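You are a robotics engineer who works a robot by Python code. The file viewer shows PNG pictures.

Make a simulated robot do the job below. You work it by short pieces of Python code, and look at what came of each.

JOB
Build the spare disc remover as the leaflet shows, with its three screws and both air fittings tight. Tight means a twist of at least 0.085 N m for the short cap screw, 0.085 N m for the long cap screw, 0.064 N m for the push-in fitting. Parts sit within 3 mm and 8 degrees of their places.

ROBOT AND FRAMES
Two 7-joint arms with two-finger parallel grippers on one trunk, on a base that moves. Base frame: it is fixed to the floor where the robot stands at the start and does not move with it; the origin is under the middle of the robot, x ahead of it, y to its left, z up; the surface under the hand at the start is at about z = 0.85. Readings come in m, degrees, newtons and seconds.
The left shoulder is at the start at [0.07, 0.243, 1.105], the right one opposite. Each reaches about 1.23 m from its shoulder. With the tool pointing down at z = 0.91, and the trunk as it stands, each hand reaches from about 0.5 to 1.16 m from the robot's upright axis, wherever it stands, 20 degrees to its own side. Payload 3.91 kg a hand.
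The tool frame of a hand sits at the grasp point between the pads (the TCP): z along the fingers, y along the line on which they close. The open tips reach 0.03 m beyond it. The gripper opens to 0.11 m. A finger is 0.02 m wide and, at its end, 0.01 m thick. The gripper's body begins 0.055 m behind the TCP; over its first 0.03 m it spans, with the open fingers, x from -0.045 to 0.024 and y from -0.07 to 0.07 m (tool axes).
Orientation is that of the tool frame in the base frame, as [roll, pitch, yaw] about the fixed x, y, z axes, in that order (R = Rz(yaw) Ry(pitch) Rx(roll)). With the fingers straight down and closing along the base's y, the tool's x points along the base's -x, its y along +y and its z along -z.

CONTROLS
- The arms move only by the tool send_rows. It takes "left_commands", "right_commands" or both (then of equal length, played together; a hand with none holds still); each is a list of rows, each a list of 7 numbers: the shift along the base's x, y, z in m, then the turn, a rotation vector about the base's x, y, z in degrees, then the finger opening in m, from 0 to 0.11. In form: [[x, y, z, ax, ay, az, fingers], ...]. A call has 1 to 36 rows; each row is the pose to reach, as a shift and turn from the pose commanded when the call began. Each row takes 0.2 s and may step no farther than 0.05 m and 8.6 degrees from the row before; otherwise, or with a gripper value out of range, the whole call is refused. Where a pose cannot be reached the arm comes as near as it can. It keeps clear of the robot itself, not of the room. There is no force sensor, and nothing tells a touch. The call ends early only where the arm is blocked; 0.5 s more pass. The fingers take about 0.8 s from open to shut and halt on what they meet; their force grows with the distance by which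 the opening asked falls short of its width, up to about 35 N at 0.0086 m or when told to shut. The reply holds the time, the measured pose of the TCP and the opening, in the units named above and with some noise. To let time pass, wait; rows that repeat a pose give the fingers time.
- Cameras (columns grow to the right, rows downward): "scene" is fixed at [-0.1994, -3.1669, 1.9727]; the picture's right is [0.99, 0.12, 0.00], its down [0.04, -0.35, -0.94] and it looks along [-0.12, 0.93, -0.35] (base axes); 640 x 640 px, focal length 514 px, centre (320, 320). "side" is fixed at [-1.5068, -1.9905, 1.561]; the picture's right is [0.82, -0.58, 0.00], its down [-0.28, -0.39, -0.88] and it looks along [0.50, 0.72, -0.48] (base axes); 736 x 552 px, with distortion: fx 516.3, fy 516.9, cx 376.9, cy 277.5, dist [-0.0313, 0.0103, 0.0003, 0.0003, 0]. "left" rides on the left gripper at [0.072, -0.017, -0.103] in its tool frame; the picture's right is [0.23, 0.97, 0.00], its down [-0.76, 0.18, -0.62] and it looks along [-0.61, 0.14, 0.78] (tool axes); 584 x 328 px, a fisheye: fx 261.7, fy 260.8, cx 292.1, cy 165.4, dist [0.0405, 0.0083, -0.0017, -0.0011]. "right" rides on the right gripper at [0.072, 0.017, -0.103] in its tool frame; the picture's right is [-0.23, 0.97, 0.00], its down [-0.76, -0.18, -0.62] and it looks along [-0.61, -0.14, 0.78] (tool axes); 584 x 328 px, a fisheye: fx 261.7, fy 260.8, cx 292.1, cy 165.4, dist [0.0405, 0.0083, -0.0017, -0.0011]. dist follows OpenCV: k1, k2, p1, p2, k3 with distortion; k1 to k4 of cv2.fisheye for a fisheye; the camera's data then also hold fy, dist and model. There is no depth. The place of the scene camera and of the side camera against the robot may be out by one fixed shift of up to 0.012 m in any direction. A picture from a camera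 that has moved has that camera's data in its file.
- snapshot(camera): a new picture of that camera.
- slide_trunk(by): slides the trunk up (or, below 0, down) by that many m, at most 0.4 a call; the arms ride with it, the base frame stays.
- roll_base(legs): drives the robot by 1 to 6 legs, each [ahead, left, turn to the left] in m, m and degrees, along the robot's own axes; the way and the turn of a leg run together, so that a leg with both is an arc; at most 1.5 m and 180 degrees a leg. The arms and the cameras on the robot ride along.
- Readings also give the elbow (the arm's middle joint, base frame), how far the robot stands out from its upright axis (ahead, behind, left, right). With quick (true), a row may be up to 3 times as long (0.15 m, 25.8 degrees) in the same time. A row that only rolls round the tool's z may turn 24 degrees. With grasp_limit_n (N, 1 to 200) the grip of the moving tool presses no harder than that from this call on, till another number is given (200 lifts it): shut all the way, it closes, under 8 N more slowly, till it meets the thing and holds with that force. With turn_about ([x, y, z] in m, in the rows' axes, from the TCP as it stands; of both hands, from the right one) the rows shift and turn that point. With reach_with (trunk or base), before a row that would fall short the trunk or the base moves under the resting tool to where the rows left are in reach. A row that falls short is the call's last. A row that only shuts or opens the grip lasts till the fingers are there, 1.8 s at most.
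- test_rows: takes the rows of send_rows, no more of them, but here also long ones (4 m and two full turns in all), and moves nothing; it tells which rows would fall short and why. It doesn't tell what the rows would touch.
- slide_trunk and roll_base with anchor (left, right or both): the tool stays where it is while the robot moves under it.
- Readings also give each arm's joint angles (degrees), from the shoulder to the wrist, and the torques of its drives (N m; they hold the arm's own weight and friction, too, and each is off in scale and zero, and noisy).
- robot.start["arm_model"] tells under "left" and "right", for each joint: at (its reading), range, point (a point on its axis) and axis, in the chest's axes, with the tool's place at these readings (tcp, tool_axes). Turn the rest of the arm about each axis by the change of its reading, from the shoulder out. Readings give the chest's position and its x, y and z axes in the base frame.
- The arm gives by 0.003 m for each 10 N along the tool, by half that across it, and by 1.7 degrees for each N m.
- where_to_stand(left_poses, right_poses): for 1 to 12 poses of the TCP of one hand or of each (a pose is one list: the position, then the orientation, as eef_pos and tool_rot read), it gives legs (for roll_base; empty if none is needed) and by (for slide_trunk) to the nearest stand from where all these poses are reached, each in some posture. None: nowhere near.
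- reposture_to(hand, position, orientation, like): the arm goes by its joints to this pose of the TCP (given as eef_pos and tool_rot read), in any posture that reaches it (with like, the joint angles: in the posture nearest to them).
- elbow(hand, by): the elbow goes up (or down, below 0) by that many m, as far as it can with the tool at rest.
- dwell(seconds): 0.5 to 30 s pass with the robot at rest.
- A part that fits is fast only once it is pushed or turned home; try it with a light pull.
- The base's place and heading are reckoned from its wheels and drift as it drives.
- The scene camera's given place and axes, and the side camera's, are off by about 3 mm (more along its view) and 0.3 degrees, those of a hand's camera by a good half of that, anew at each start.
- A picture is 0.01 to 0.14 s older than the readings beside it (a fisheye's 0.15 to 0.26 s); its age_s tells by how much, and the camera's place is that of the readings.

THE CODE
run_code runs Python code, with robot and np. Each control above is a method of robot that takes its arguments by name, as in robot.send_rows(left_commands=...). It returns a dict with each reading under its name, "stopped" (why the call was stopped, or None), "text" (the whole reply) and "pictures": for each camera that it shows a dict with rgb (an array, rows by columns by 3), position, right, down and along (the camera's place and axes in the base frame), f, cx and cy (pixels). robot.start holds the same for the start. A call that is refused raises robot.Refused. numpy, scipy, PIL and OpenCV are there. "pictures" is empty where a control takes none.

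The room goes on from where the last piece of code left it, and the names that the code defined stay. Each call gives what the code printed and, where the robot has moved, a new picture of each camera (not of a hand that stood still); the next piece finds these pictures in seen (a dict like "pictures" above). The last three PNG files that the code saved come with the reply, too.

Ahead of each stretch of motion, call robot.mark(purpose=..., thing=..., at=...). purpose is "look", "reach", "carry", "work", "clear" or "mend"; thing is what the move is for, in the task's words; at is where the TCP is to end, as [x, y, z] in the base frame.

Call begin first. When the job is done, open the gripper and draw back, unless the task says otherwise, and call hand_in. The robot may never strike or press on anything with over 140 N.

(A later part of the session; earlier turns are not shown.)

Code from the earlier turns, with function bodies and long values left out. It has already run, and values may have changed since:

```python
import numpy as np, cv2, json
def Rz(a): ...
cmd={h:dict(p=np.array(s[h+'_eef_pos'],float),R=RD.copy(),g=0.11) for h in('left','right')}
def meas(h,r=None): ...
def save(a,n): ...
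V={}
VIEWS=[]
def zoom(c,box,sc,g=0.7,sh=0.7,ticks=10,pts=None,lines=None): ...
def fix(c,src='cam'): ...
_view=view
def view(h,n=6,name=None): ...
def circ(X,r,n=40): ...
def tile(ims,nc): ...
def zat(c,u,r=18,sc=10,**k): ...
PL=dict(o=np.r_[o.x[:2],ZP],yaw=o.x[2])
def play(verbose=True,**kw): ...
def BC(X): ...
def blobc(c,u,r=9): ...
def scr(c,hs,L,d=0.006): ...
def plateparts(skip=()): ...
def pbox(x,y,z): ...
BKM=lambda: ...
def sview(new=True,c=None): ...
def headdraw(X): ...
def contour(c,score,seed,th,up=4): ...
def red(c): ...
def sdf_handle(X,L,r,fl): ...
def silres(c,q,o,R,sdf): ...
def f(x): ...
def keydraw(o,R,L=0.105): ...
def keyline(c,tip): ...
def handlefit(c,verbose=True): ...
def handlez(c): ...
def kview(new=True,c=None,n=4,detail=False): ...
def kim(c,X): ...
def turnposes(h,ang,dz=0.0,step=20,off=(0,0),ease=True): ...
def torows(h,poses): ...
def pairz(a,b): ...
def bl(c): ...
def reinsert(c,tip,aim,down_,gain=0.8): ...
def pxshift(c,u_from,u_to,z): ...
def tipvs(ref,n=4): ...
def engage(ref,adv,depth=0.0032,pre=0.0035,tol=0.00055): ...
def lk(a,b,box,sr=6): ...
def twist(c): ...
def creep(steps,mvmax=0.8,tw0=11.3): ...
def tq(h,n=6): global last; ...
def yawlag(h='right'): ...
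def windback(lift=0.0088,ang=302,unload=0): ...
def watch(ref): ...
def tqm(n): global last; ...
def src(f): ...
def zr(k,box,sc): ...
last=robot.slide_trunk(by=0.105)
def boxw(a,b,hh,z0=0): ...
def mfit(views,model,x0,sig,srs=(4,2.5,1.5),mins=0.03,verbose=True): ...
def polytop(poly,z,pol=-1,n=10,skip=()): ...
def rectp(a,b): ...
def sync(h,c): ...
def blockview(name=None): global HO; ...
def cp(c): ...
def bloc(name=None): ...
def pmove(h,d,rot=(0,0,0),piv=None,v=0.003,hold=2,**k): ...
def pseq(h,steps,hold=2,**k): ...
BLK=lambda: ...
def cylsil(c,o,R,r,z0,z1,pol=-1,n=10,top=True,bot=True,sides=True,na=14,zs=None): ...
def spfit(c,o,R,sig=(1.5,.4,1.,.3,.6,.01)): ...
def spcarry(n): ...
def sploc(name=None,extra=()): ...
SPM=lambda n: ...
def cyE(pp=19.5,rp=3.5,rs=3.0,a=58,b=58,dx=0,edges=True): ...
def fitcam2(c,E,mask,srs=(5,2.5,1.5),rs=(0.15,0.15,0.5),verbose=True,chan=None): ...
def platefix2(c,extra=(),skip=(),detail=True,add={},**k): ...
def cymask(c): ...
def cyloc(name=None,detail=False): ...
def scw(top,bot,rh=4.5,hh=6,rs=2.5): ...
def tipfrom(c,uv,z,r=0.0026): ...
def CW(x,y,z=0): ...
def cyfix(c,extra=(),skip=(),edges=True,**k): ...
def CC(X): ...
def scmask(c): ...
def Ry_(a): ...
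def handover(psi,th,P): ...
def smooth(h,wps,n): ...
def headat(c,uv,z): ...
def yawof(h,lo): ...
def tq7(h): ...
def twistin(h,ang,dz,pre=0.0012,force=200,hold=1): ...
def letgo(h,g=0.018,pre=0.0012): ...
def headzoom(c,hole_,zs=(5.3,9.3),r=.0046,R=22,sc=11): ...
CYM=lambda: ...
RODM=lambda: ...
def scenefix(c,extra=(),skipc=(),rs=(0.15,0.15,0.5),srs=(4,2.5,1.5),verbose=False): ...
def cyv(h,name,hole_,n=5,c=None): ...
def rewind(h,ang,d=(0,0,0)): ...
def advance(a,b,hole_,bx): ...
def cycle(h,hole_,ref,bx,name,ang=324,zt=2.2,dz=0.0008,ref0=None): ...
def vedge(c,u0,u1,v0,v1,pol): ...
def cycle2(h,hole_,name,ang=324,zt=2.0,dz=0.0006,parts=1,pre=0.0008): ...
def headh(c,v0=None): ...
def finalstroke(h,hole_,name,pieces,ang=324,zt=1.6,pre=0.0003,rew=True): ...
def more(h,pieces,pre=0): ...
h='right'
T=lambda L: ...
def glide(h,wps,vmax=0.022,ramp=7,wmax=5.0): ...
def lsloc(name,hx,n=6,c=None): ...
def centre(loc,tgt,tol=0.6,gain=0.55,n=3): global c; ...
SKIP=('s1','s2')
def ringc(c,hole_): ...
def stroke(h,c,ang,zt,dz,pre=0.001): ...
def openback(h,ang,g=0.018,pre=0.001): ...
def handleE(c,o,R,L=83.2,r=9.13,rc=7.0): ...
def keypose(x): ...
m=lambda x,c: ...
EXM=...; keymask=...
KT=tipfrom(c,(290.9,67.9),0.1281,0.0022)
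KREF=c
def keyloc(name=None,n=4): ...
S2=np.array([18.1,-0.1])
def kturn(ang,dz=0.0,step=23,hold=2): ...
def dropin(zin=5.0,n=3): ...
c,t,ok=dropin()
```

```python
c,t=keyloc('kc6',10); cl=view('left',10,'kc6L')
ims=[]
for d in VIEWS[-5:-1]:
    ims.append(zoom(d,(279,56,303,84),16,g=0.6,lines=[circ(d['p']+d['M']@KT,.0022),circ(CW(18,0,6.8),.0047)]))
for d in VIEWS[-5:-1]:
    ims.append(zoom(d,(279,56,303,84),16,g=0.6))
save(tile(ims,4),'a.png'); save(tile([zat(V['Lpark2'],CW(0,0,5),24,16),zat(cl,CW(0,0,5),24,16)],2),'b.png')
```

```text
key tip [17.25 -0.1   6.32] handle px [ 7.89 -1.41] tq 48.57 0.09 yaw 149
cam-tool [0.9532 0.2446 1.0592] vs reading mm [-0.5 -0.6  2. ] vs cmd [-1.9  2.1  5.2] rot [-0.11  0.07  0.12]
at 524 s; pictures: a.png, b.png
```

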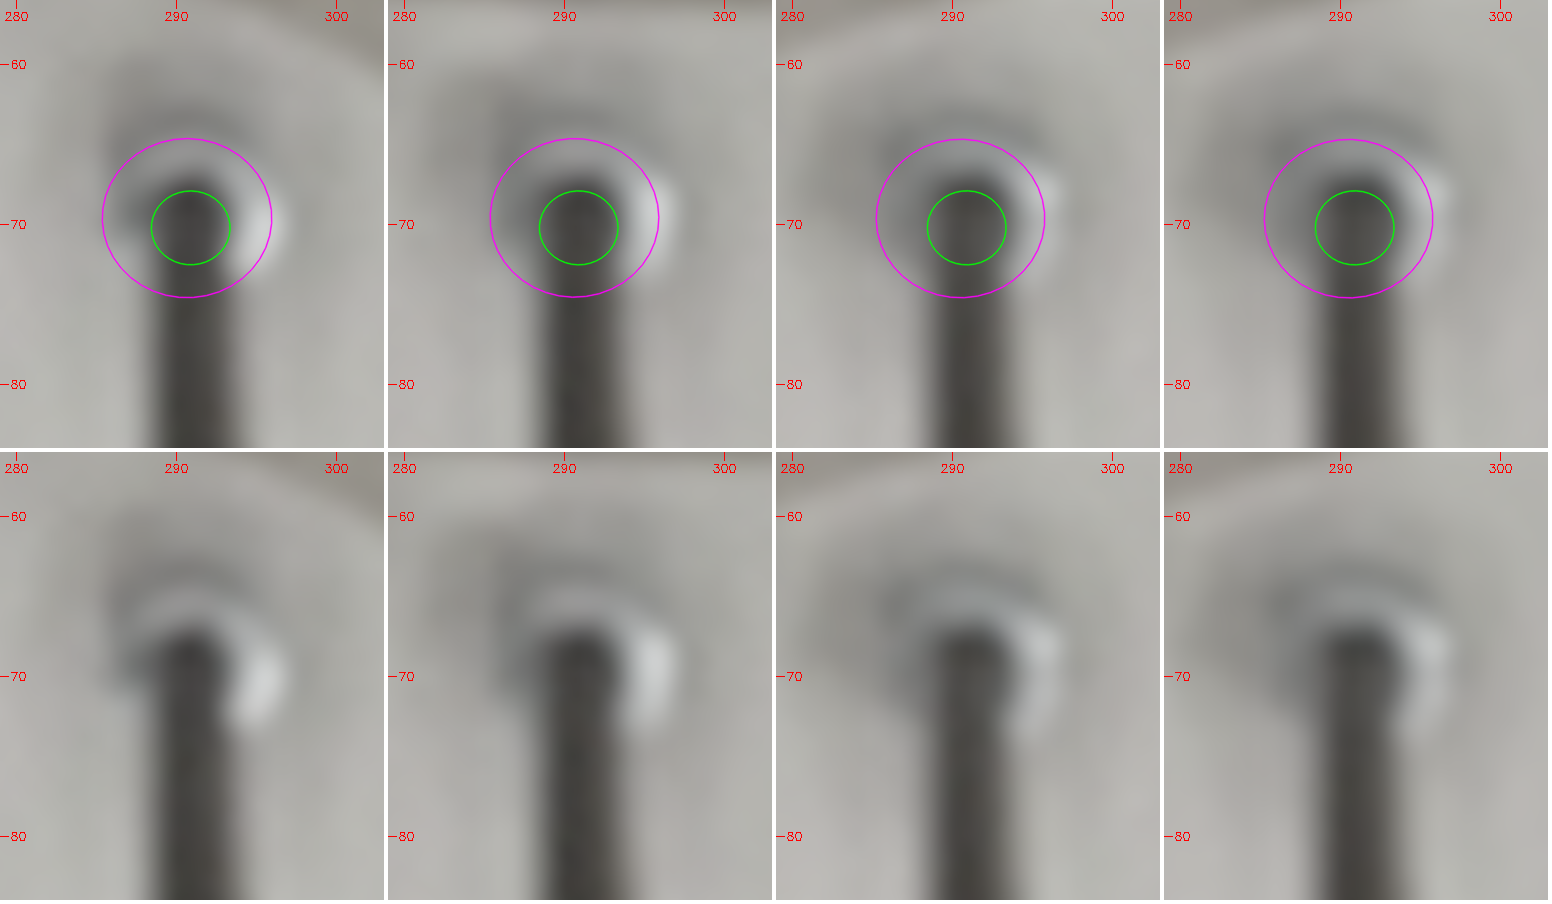

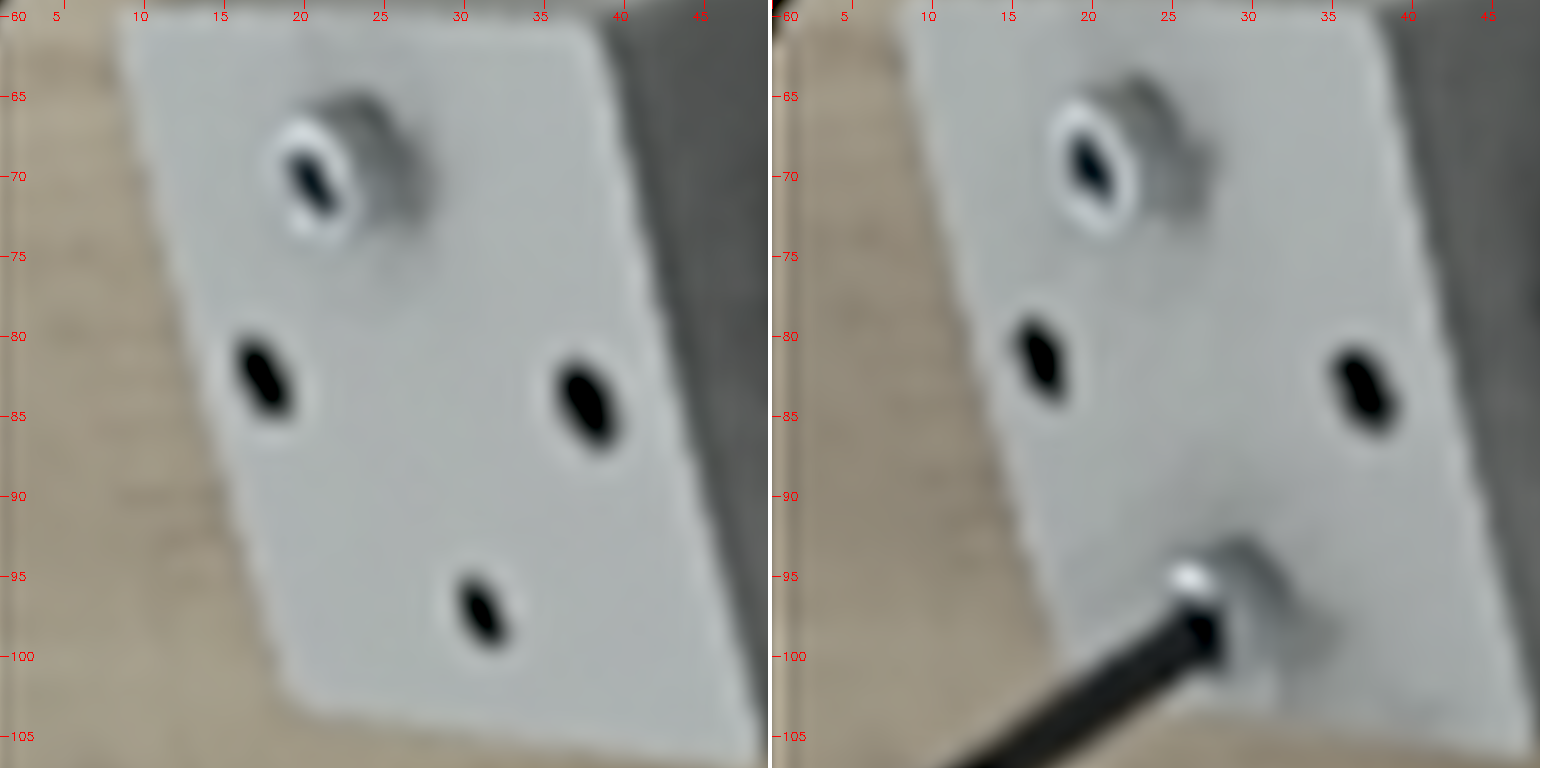

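```python
def keyloc(name=None,n=4):
    c=fix(_view(h,n,name)); scenefix(c,keymask(c)+EXM,SKIP); t=CC(c['p']+c['M']@KT); print('key tip',np.round(t,2),'z read',meas(h)[0][2],'tq1',last[h+'_joint torques'][0],'tq7',tq7(h),'lag',yawlag(h),'yaw',round(yawof(h,-120))); return c,t
for i in range(4):
    kturn(22,0,step=11,hold=1); c,t=keyloc()
    if tq7(h)>0.3 and np.mean(yawlag(h))>0.6: break
```

```text
key tip [18.91 -1.25  6.56] z read 1.0862 tq1 49.85 tq7 -0.28 lag (np.float64(0.29), np.float64(0.3)) yaw 127
key tip [17.77 -0.02  5.02] z read 1.0832 tq1 54.23 tq7 -0.19 lag (np.float64(0.09), np.float64(0.1)) yaw 105
key tip [17.49  0.04  5.06] z read 1.0831 tq1 55.16 tq7 -0.2 lag (np.float64(0.18), np.float64(0.1)) yaw 83
key tip [17.57  3.21  3.26] z read 1.0842 tq1 55.05 tq7 -0.42 lag (np.float64(0.2), np.float64(0.3)) yaw 61
at 528 s; pictures: scene, right, side
```

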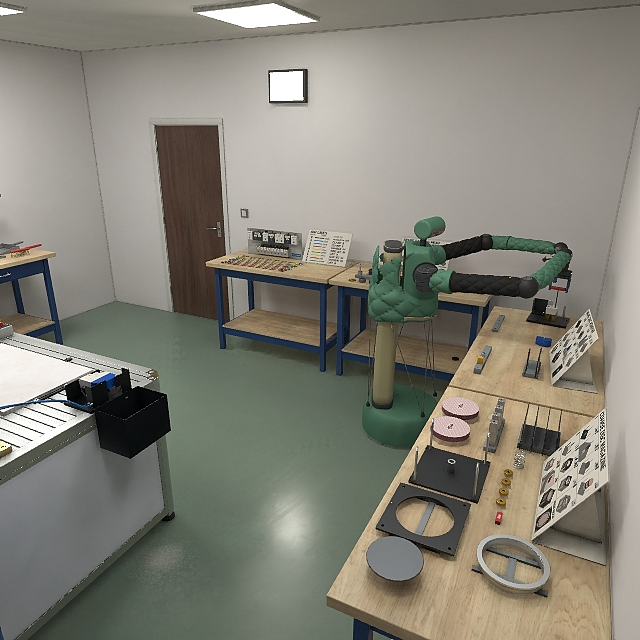

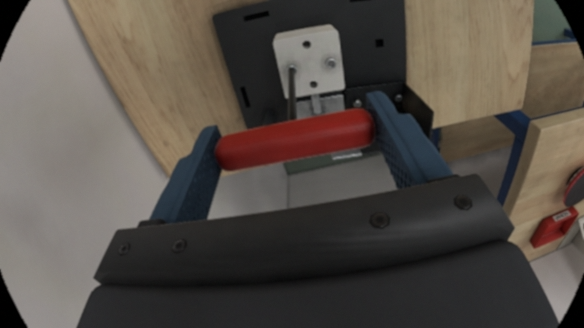

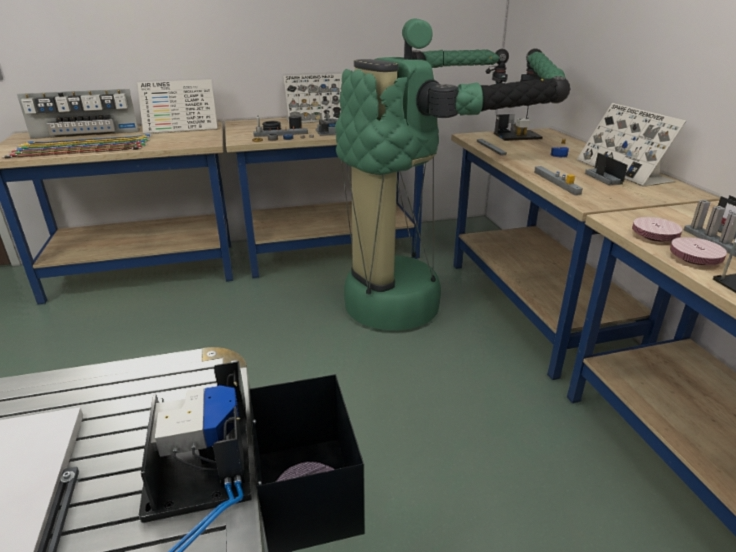

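```python
import inspect
h='right'
robot.mark(purpose='work',thing='long cap screw 2 (tighten with key)',at=[float(x) for x in cmd[h]['p']])
kturn(33,-0.0012,step=11,hold=1); c,t=keyloc()
print(last['right_joint angles'], last['right_joint torques'])
save(zat(c,CW(18,0,5),40,6) if False else c['rgb'],'a.png') if False else None
from PIL import Image
Image.fromarray(np.clip(c['rgb'],0,255).astype(np.uint8)).resize((1168,656)).save('a.png')
```

```text
key tip [18.82  0.69  1.15] z read 1.0842 tq1 51.02 tq7 -0.17 lag (np.float64(-0.11), np.float64(-0.2)) yaw 28
[94.5, 26.0, -82.1, 82.7, 92.5, -100.2, 29.3] [51.02, -1.88, 11.65, -1.69, 0.14, 0.58, -0.17]
at 529 s; pictures: scene, right, side, a.png
```

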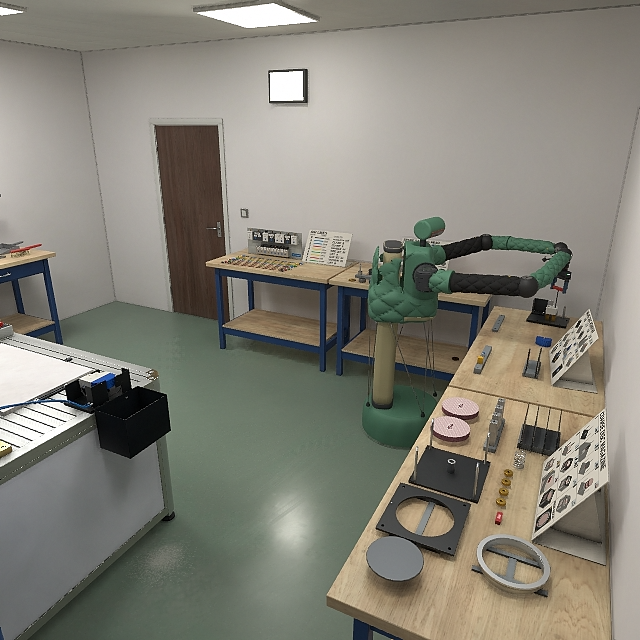

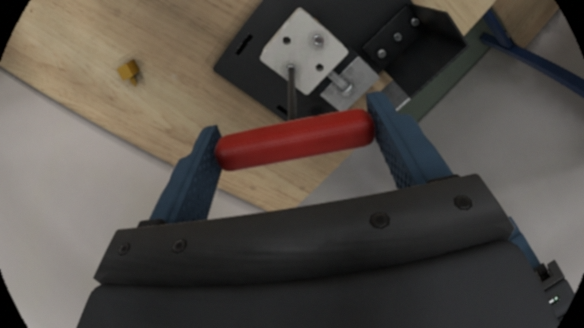

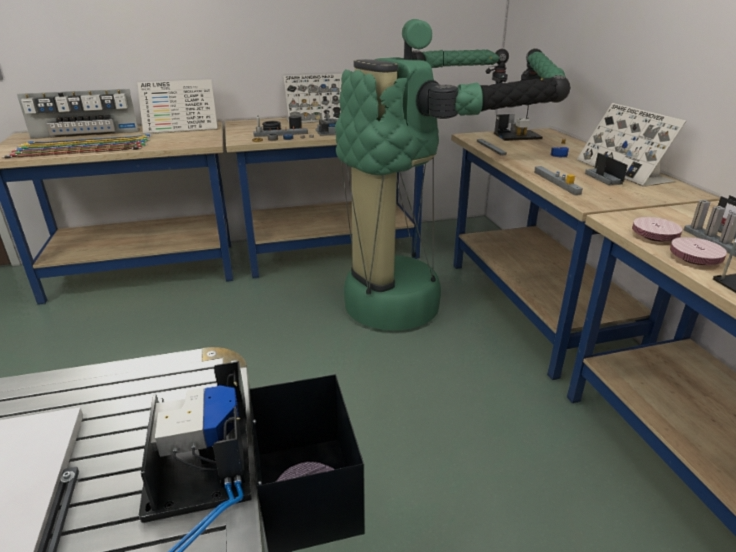

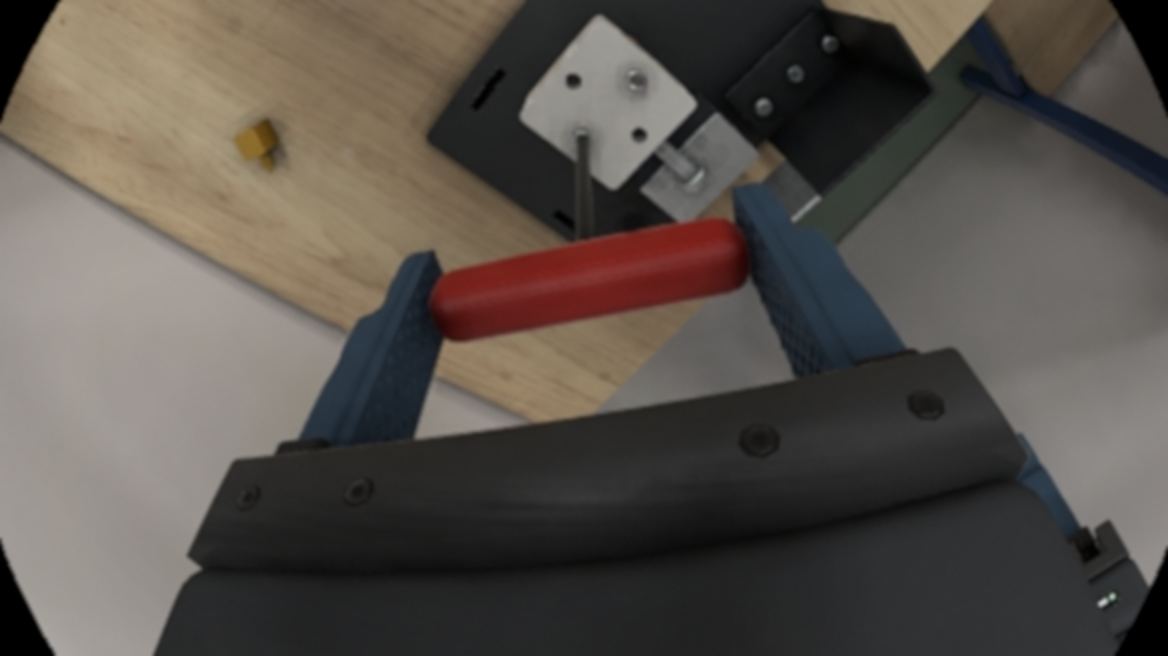

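```python
for i in range(3):
    kturn(40 if i<2 else 33,0,step=14,hold=1); c,t=keyloc()
    lg=yawlag(h)
    if np.mean(lg)>0.6 or tq7(h)>0.2: break
print(last['right_joint angles'])
```

```text
key tip [18.19 -0.29  2.86] z read 1.0841 tq1 51.5 tq7 -0.01 lag (np.float64(0.02), np.float64(-0.0)) yaw -12
key tip [18.   -0.87  3.  ] z read 1.0836 tq1 49.68 tq7 -0.15 lag (np.float64(0.03), np.float64(0.2)) yaw -52
key tip [17.6  -0.2   4.75] z read 1.0842 tq1 50.78 tq7 0.23 lag (np.float64(0.36), np.float64(0.5)) yaw -85
[94.5, 26.1, -82.3, 82.6, 92.4, -99.8, 141.6]
at 532 s; pictures: scene, right, side
```

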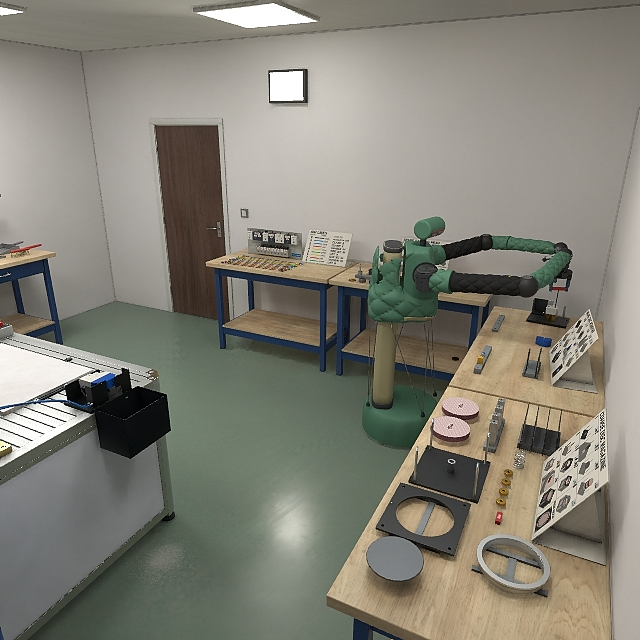

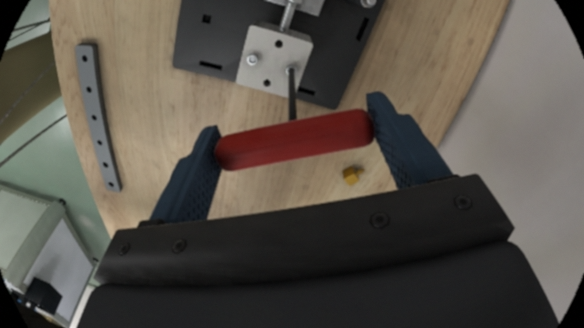

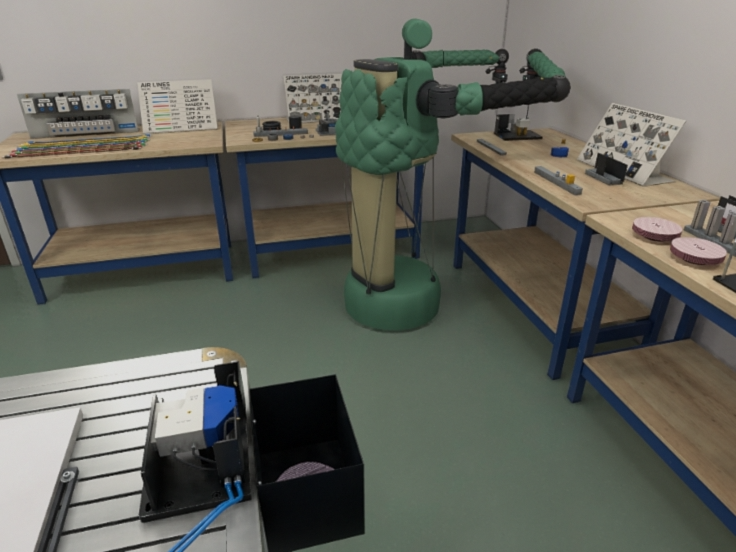

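```python
kturn(18,0,step=6,hold=1); c,t=keyloc()
print(last['right_joint angles'])
tqm(3)
```

```text
key tip [17.38 -0.49  4.32] z read 1.0842 tq1 50.58 tq7 -0.01 lag (np.float64(0.36), np.float64(0.3)) yaw -103
[94.2, 26.1, -81.9, 82.8, 92.1, -100.0, 159.7]
tq7 0.333 +- 0.058 lag first [0.28 0.3 ] last [0.25 0.2 ] mean [0.2633 0.2333] q7 159.8
at 534 s; pictures: scene, right, side
```

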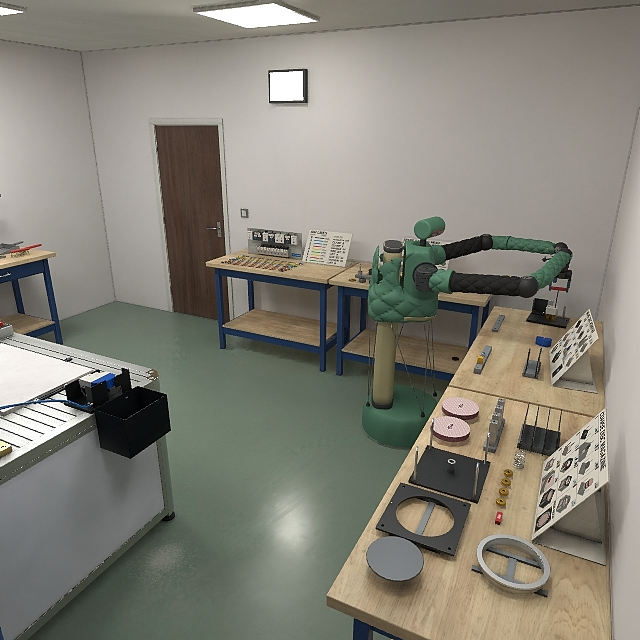

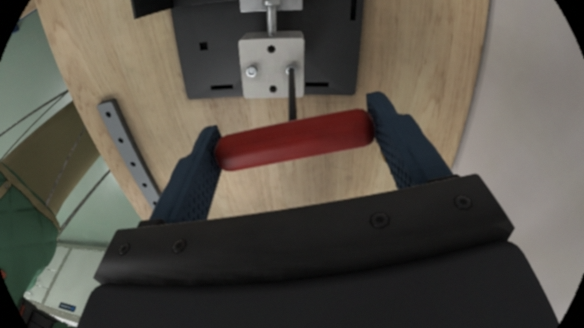

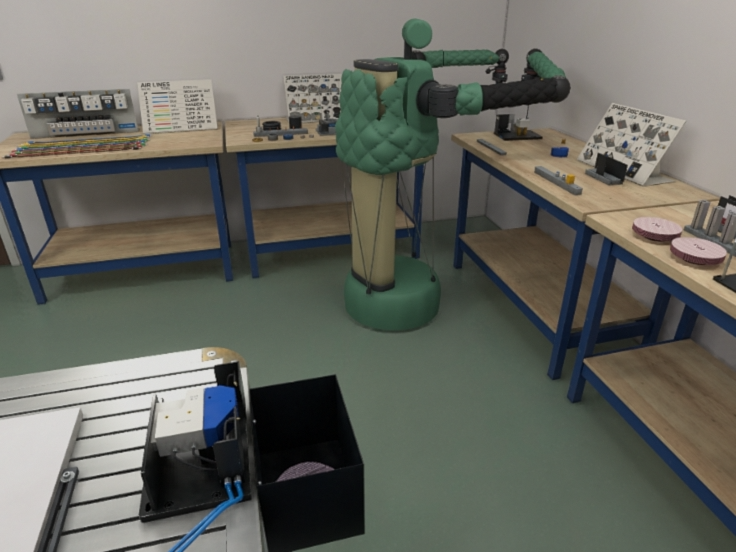

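```python
robot.mark(purpose='work',thing='long cap screw 2 (reset the key for another stroke)',at=[float(x) for x in cmd[h]['p']])
p_eng=cmd[h]['p'].copy(); R_eng=cmd[h]['R'].copy()
c0=dict(cmd[h])
ps=turnposes(h,2.5,0.002,step=5,off=KT[:2],ease=False)
p,R,g=ps[-1]
ps+=[(p+[0,0,0.004],R,g),(p+[0,0,0.009],R,g)]
sv=dict(cmd[h]); cmd[h]=dict(p=ps[-1][0],R=R,g=g)
ps+=turnposes(h,180,0.0,step=23,off=KT[:2],ease=True)
cmd[h]=sv
p,R,g=ps[-1]; ps+=[(p-[0,0,0.002],R,g)]*3
play(right=ps)
c,t=keyloc()
Image.fromarray(np.clip(c['rgb'],0,255).astype(np.uint8)).crop((200,0,400,130)).resize((1200,780),Image.BICUBIC).save('a.png')
```

```text
right pos [ 0.8801 -0.0539  1.0895] err mm [-0.9 -0.3  0.3] rot err [-0.1  0.1 -0.1] open 0.084 q [94.5, 25.9, -80.5, 82.6, 92.0, -101.6, -22.2] t 537.3
key tip [18.32  0.52 10.46] z read 1.0895 tq1 60.01 tq7 -0.11 lag (np.float64(-0.1), np.float64(-0.1)) yaw 80
at 537 s; pictures: scene, right, side, a.png
```

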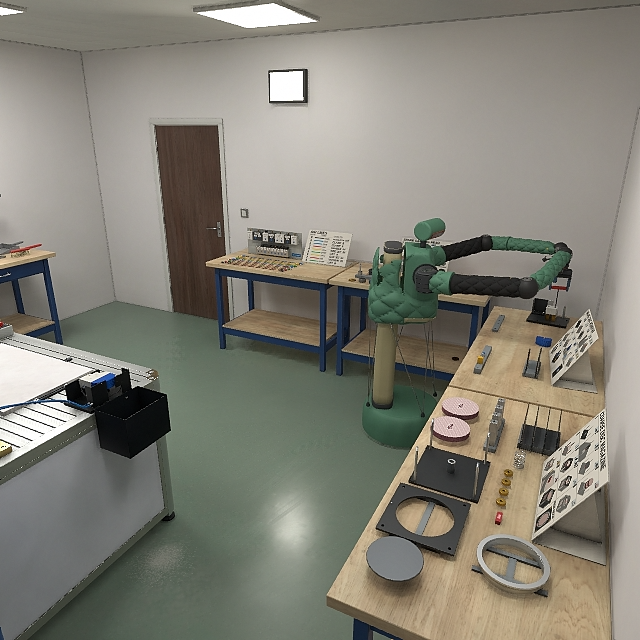

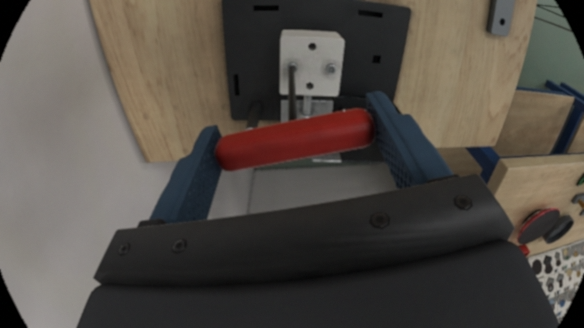

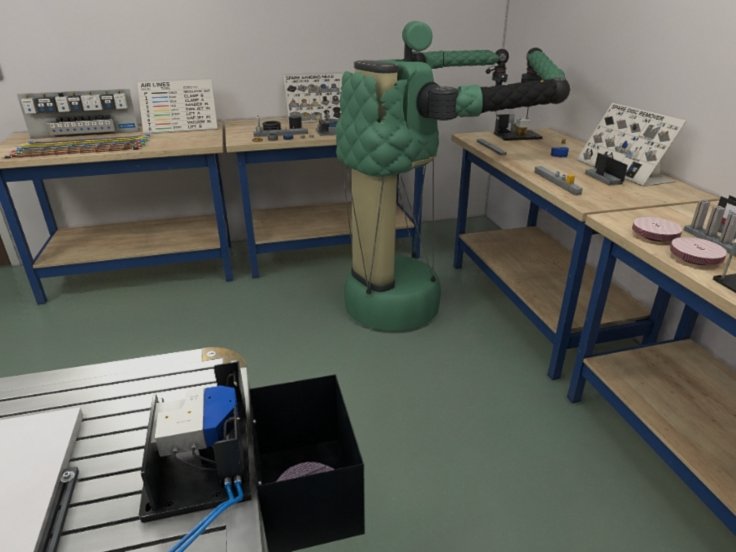

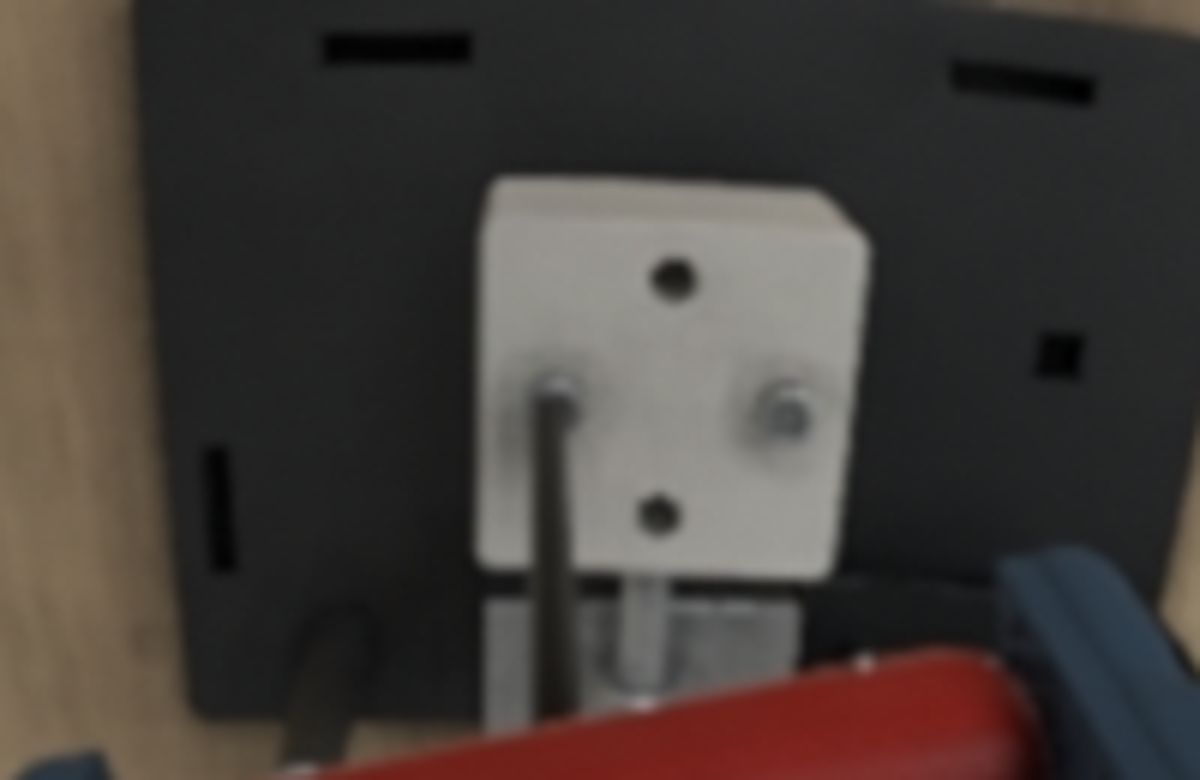

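```python
robot.mark(purpose='work',thing='long cap screw 2 (tighten with key)',at=[float(x) for x in p_eng])
dzz=(p_eng[2]-cmd[h]['p'][2])*1e3; print(dzz)
pseq(h,[((-0.15,-0.25,dzz),2.5)],hold=2)
c,t=keyloc()
```

```text
-8.999999999999897
right pos [ 0.8779 -0.0551  1.084 ] err mm [-2.9 -1.3  3.8] rot err [-0.1  0.3 -0.2] open 0.084 q [94.0, 25.9, -80.6, 82.7, 91.8, -101.5, -22.2] t 538.6
key tip [17.43 -0.01  5.  ] z read 1.084 tq1 52.46 tq7 0.01 lag (np.float64(-0.19), np.float64(-0.2)) yaw 80
at 539 s; pictures: scene, right, side
```

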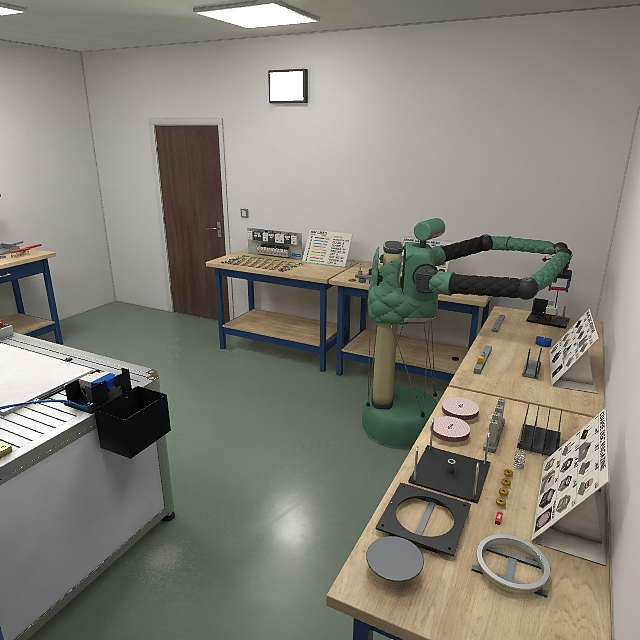

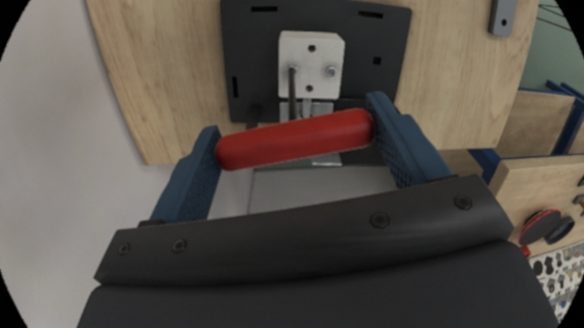

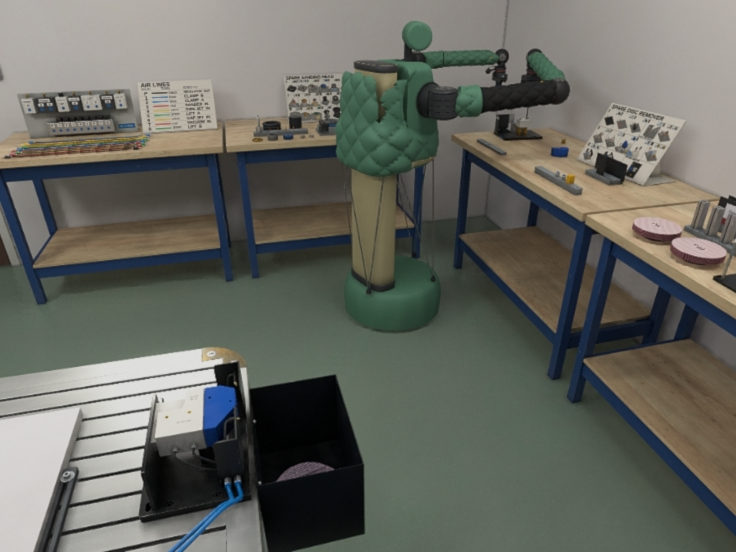

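```python
for i in range(4):
    kturn(22,0,step=11,hold=1); c,t=keyloc()
    lg=yawlag(h)
    if np.mean(lg)>0.65: break
print(last['right_joint angles'])
```

```text
key tip [17.33 -0.08  4.65] z read 1.0853 tq1 51.55 tq7 0.31 lag (np.float64(0.71), np.float64(0.7)) yaw 58
[93.5, 26.1, -80.3, 83.1, 91.2, -101.2, -0.9]
at 540 s; pictures: scene, right, side
```

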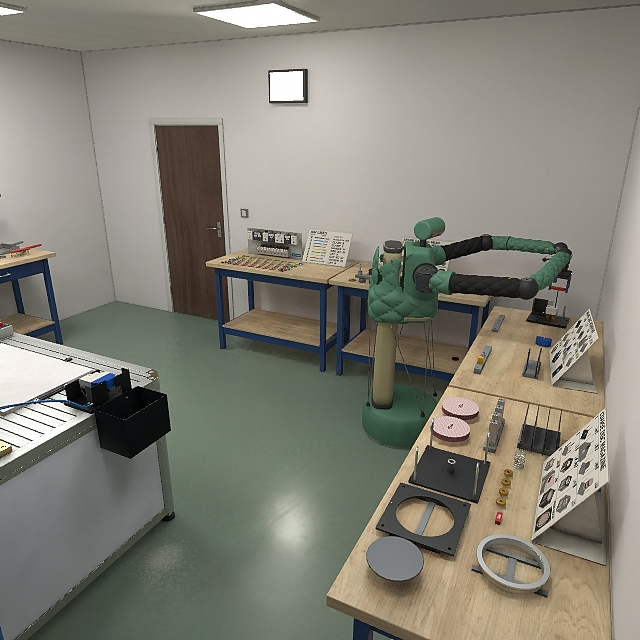

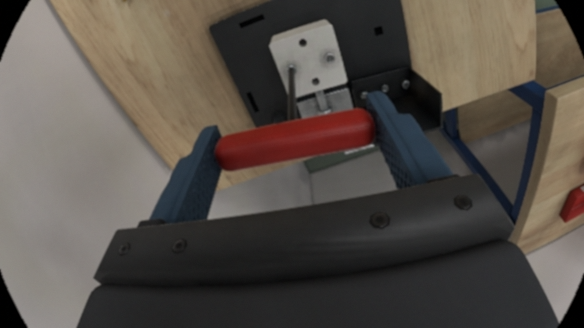

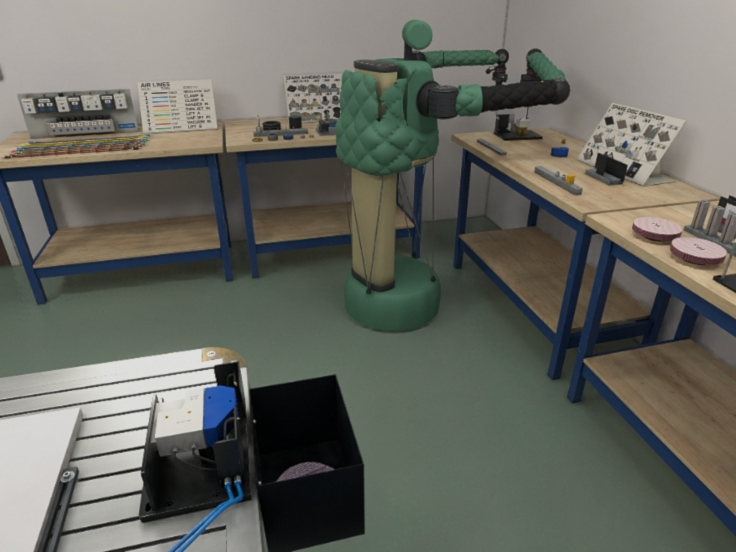

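```python
Rp=Rz(PL['yaw'])
tgt=cmd[h]['p']+Rp@np.array([-0.036,0,0])+[0,0,0.0095]
robot.mark(purpose='reach',thing='long cap screw 1 (with the key)',at=[float(x) for x in tgt])
ps=turnposes(h,2.5,0.002,step=5,off=KT[:2],ease=False)
p,R,g=ps[-1]
ps+=[(p+[0,0,0.004],R,g),(p+[0,0,0.010],R,g)]
sv=dict(cmd[h]); cmd[h]=dict(p=ps[-1][0],R=R,g=g)
tp=turnposes(h,100,0.0,step=20,off=KT[:2],ease=True)
cmd[h]=sv
# long rolls allowed only as pure rolls; shift first partly with small turn
n=len(tp); u=np.linspace(0,1,6)[1:]
p0,R0,g=ps[-1]; off=np.array([KT[0],KT[1],0]); piv=p0+R0@off
for k,uu in enumerate([0.12,0.37,0.63,0.88,1.0]):
    R=Rz(8*(k+1))@R0; ps.append((piv+Rp@np.array([-0.036*uu,0,0])-R@off,R,g))
cmd[h]=dict(p=ps[-1][0],R=ps[-1][1],g=g); ps+=turnposes(h,60,0,step=20,off=KT[:2],ease=False); cmd[h]=sv
p,R,g=ps[-1]; ps+=[(p-[0,0,0.0015],R,g)]*3
play(right=ps)
c,t=keyloc()
Image.fromarray(np.clip(c['rgb'],0,255).astype(np.uint8)).crop((200,0,400,130)).resize((1200,780),Image.BICUBIC).save('a.png')
```

```text
right pos [ 0.8469 -0.0414  1.09  ] err mm [-1.5 -1.8 -0.7] rot err [-0.2  0.1 -0.3] open 0.084 q [92.6, 26.6, -78.1, 87.9, 91.3, -102.9, -98.2] t 542.4
key tip [-19.47  -0.78  10.37] z read 1.09 tq1 57.39 tq7 -0.01 lag (np.float64(-0.24), np.float64(-0.3)) yaw 160
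at 542 s; pictures: scene, right, side, a.png
```

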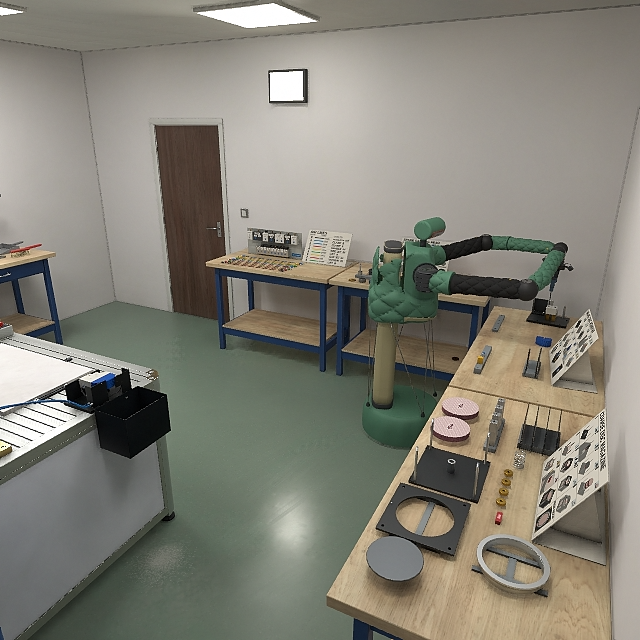

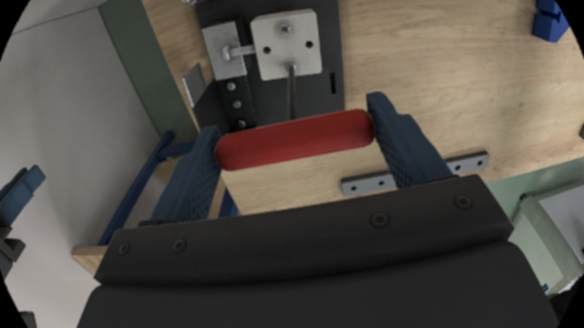

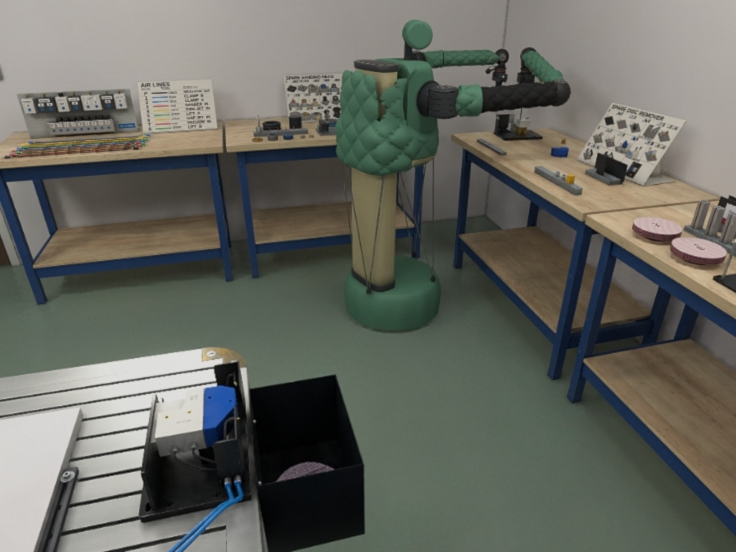

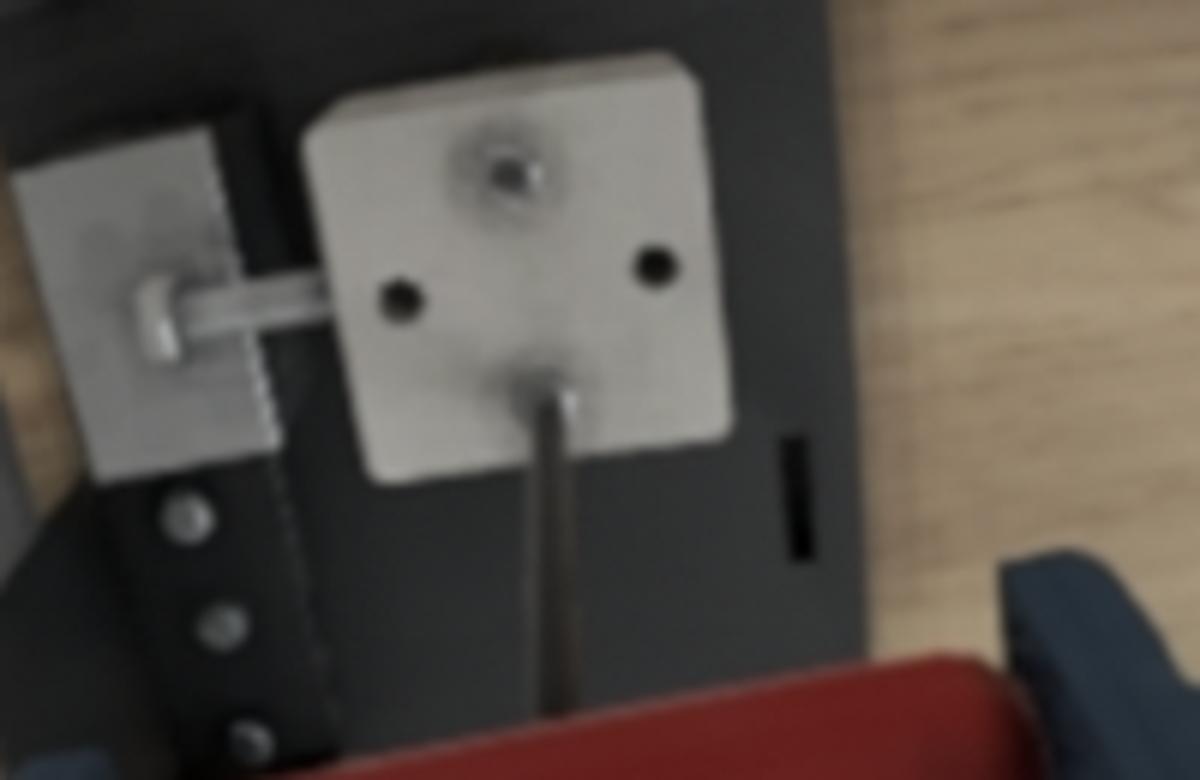

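```python
t,ok=centre(keyloc,(-18,0),tol=0.6,gain=0.6,n=3); print(t,ok)
if ok:
    robot.mark(purpose='work',thing='long cap screw 1 (tighten with key)',at=[float(x) for x in cmd[h]['p']-[0,0,0.008]])
    pseq(h,[((0.3,0.2,-(cmd[h]['p'][2]-1.0825)*1e3),2.5)],hold=2)
    c,t=keyloc()
```

```text
key tip [-19.49  -0.78  10.3 ] z read 1.09 tq1 57.39 tq7 -0.01 lag (np.float64(-0.24), np.float64(-0.3)) yaw 160
key tip [-18.88   0.59  10.3 ] z read 1.0914 tq1 57.96 tq7 -0.15 lag (np.float64(-0.31), np.float64(-0.3)) yaw 160
key tip [-17.79  -0.39   9.23] z read 1.0894 tq1 58.08 tq7 -0.06 lag (np.float64(-0.27), np.float64(-0.3)) yaw 160
[-17.7867  -0.3887   9.2314] True
right pos [ 0.8498 -0.0395  1.0869] err mm [-0.3  0.5  4.4] rot err [-0.5  0.5 -0.3] open 0.084 q [93.0, 26.3, -79.0, 87.0, 91.7, -102.7, -98.6] t 545.1
key tip [-17.59  -0.77   6.94] z read 1.0869 tq1 49.63 tq7 0.03 lag (np.float64(-0.32), np.float64(-0.3)) yaw 160
at 545 s; pictures: scene, right, side
```

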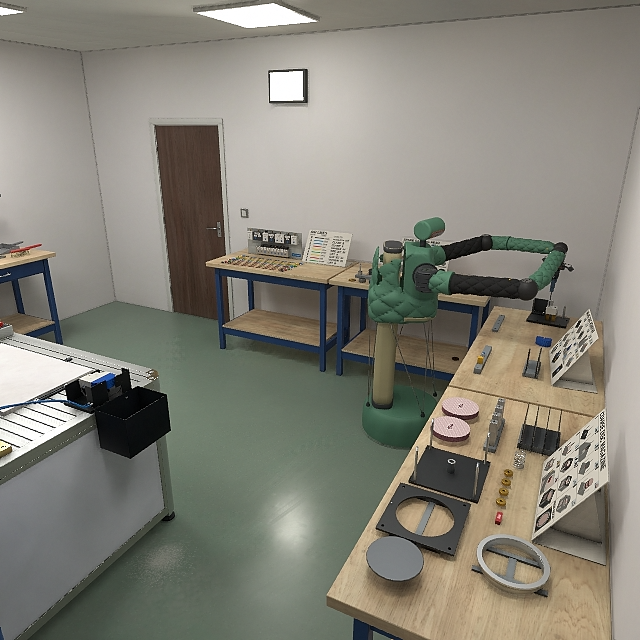

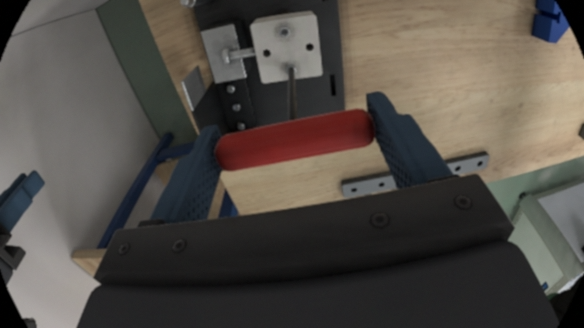

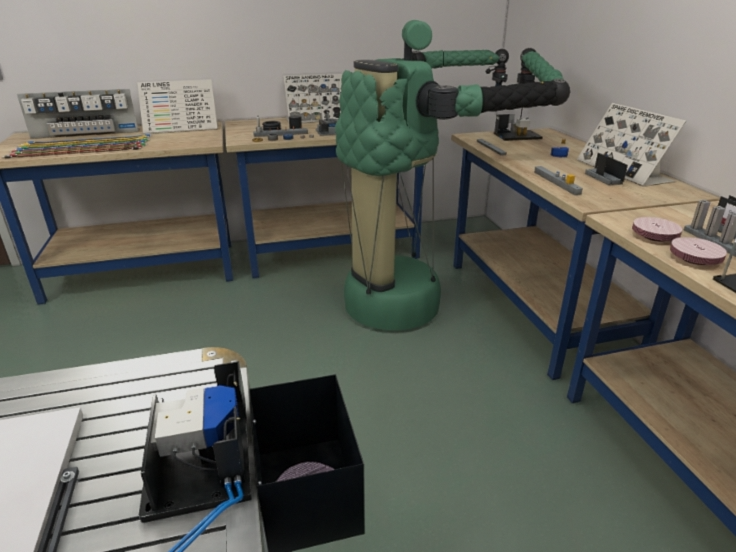

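```python
for i in range(3):
    kturn(22,0,step=8,hold=2); c,t=keyloc()
    if last['right_joint torques'][0]>53.5 and meas(h)[0][2]<1.0852: break
```

```text
key tip [-17.94   0.36   6.08] z read 1.0863 tq1 51.77 tq7 -0.02 lag (np.float64(0.15), np.float64(0.1)) yaw 138
key tip [-18.2   -0.15   3.52] z read 1.0827 tq1 56.49 tq7 0.03 lag (np.float64(0.12), np.float64(0.1)) yaw 116
at 547 s; pictures: scene, right, side
```

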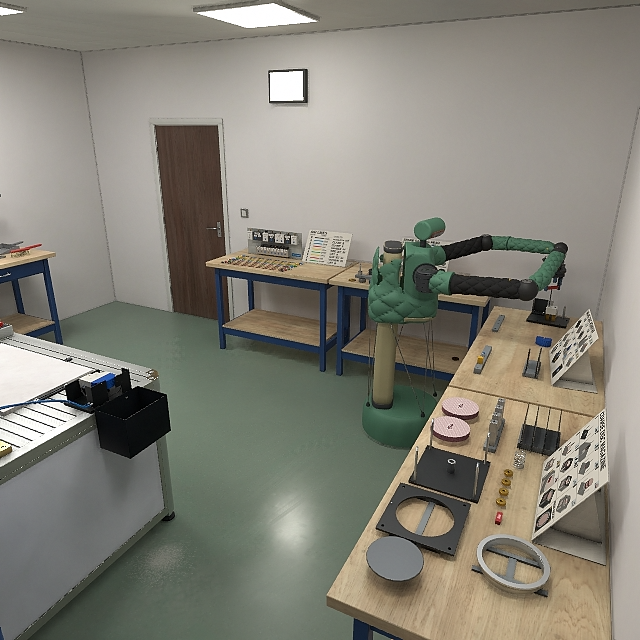

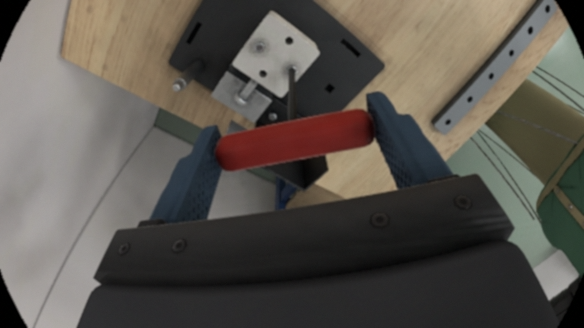

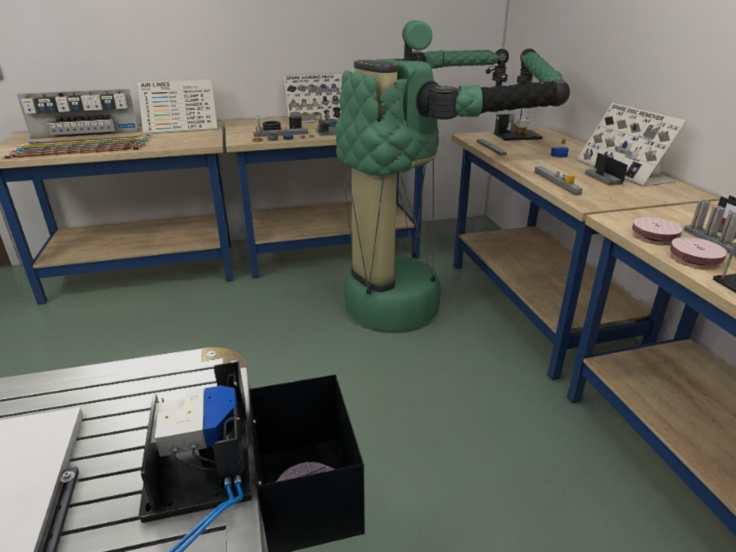

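```python
for i in range(7):
    kturn(22,-0.002 if i==0 else 0,step=11,hold=1); c,t=keyloc()
    lg=yawlag(h)
    if np.mean(lg)>0.62: break
print(last['right_joint angles'])
```

```text
key tip [-17.99  -0.72   5.2 ] z read 1.0832 tq1 53.32 tq7 0.29 lag (np.float64(0.97), np.float64(0.9)) yaw 94
[92.2, 26.4, -78.8, 87.5, 91.3, -102.4, -33.5]
at 548 s; pictures: scene, right, side
```

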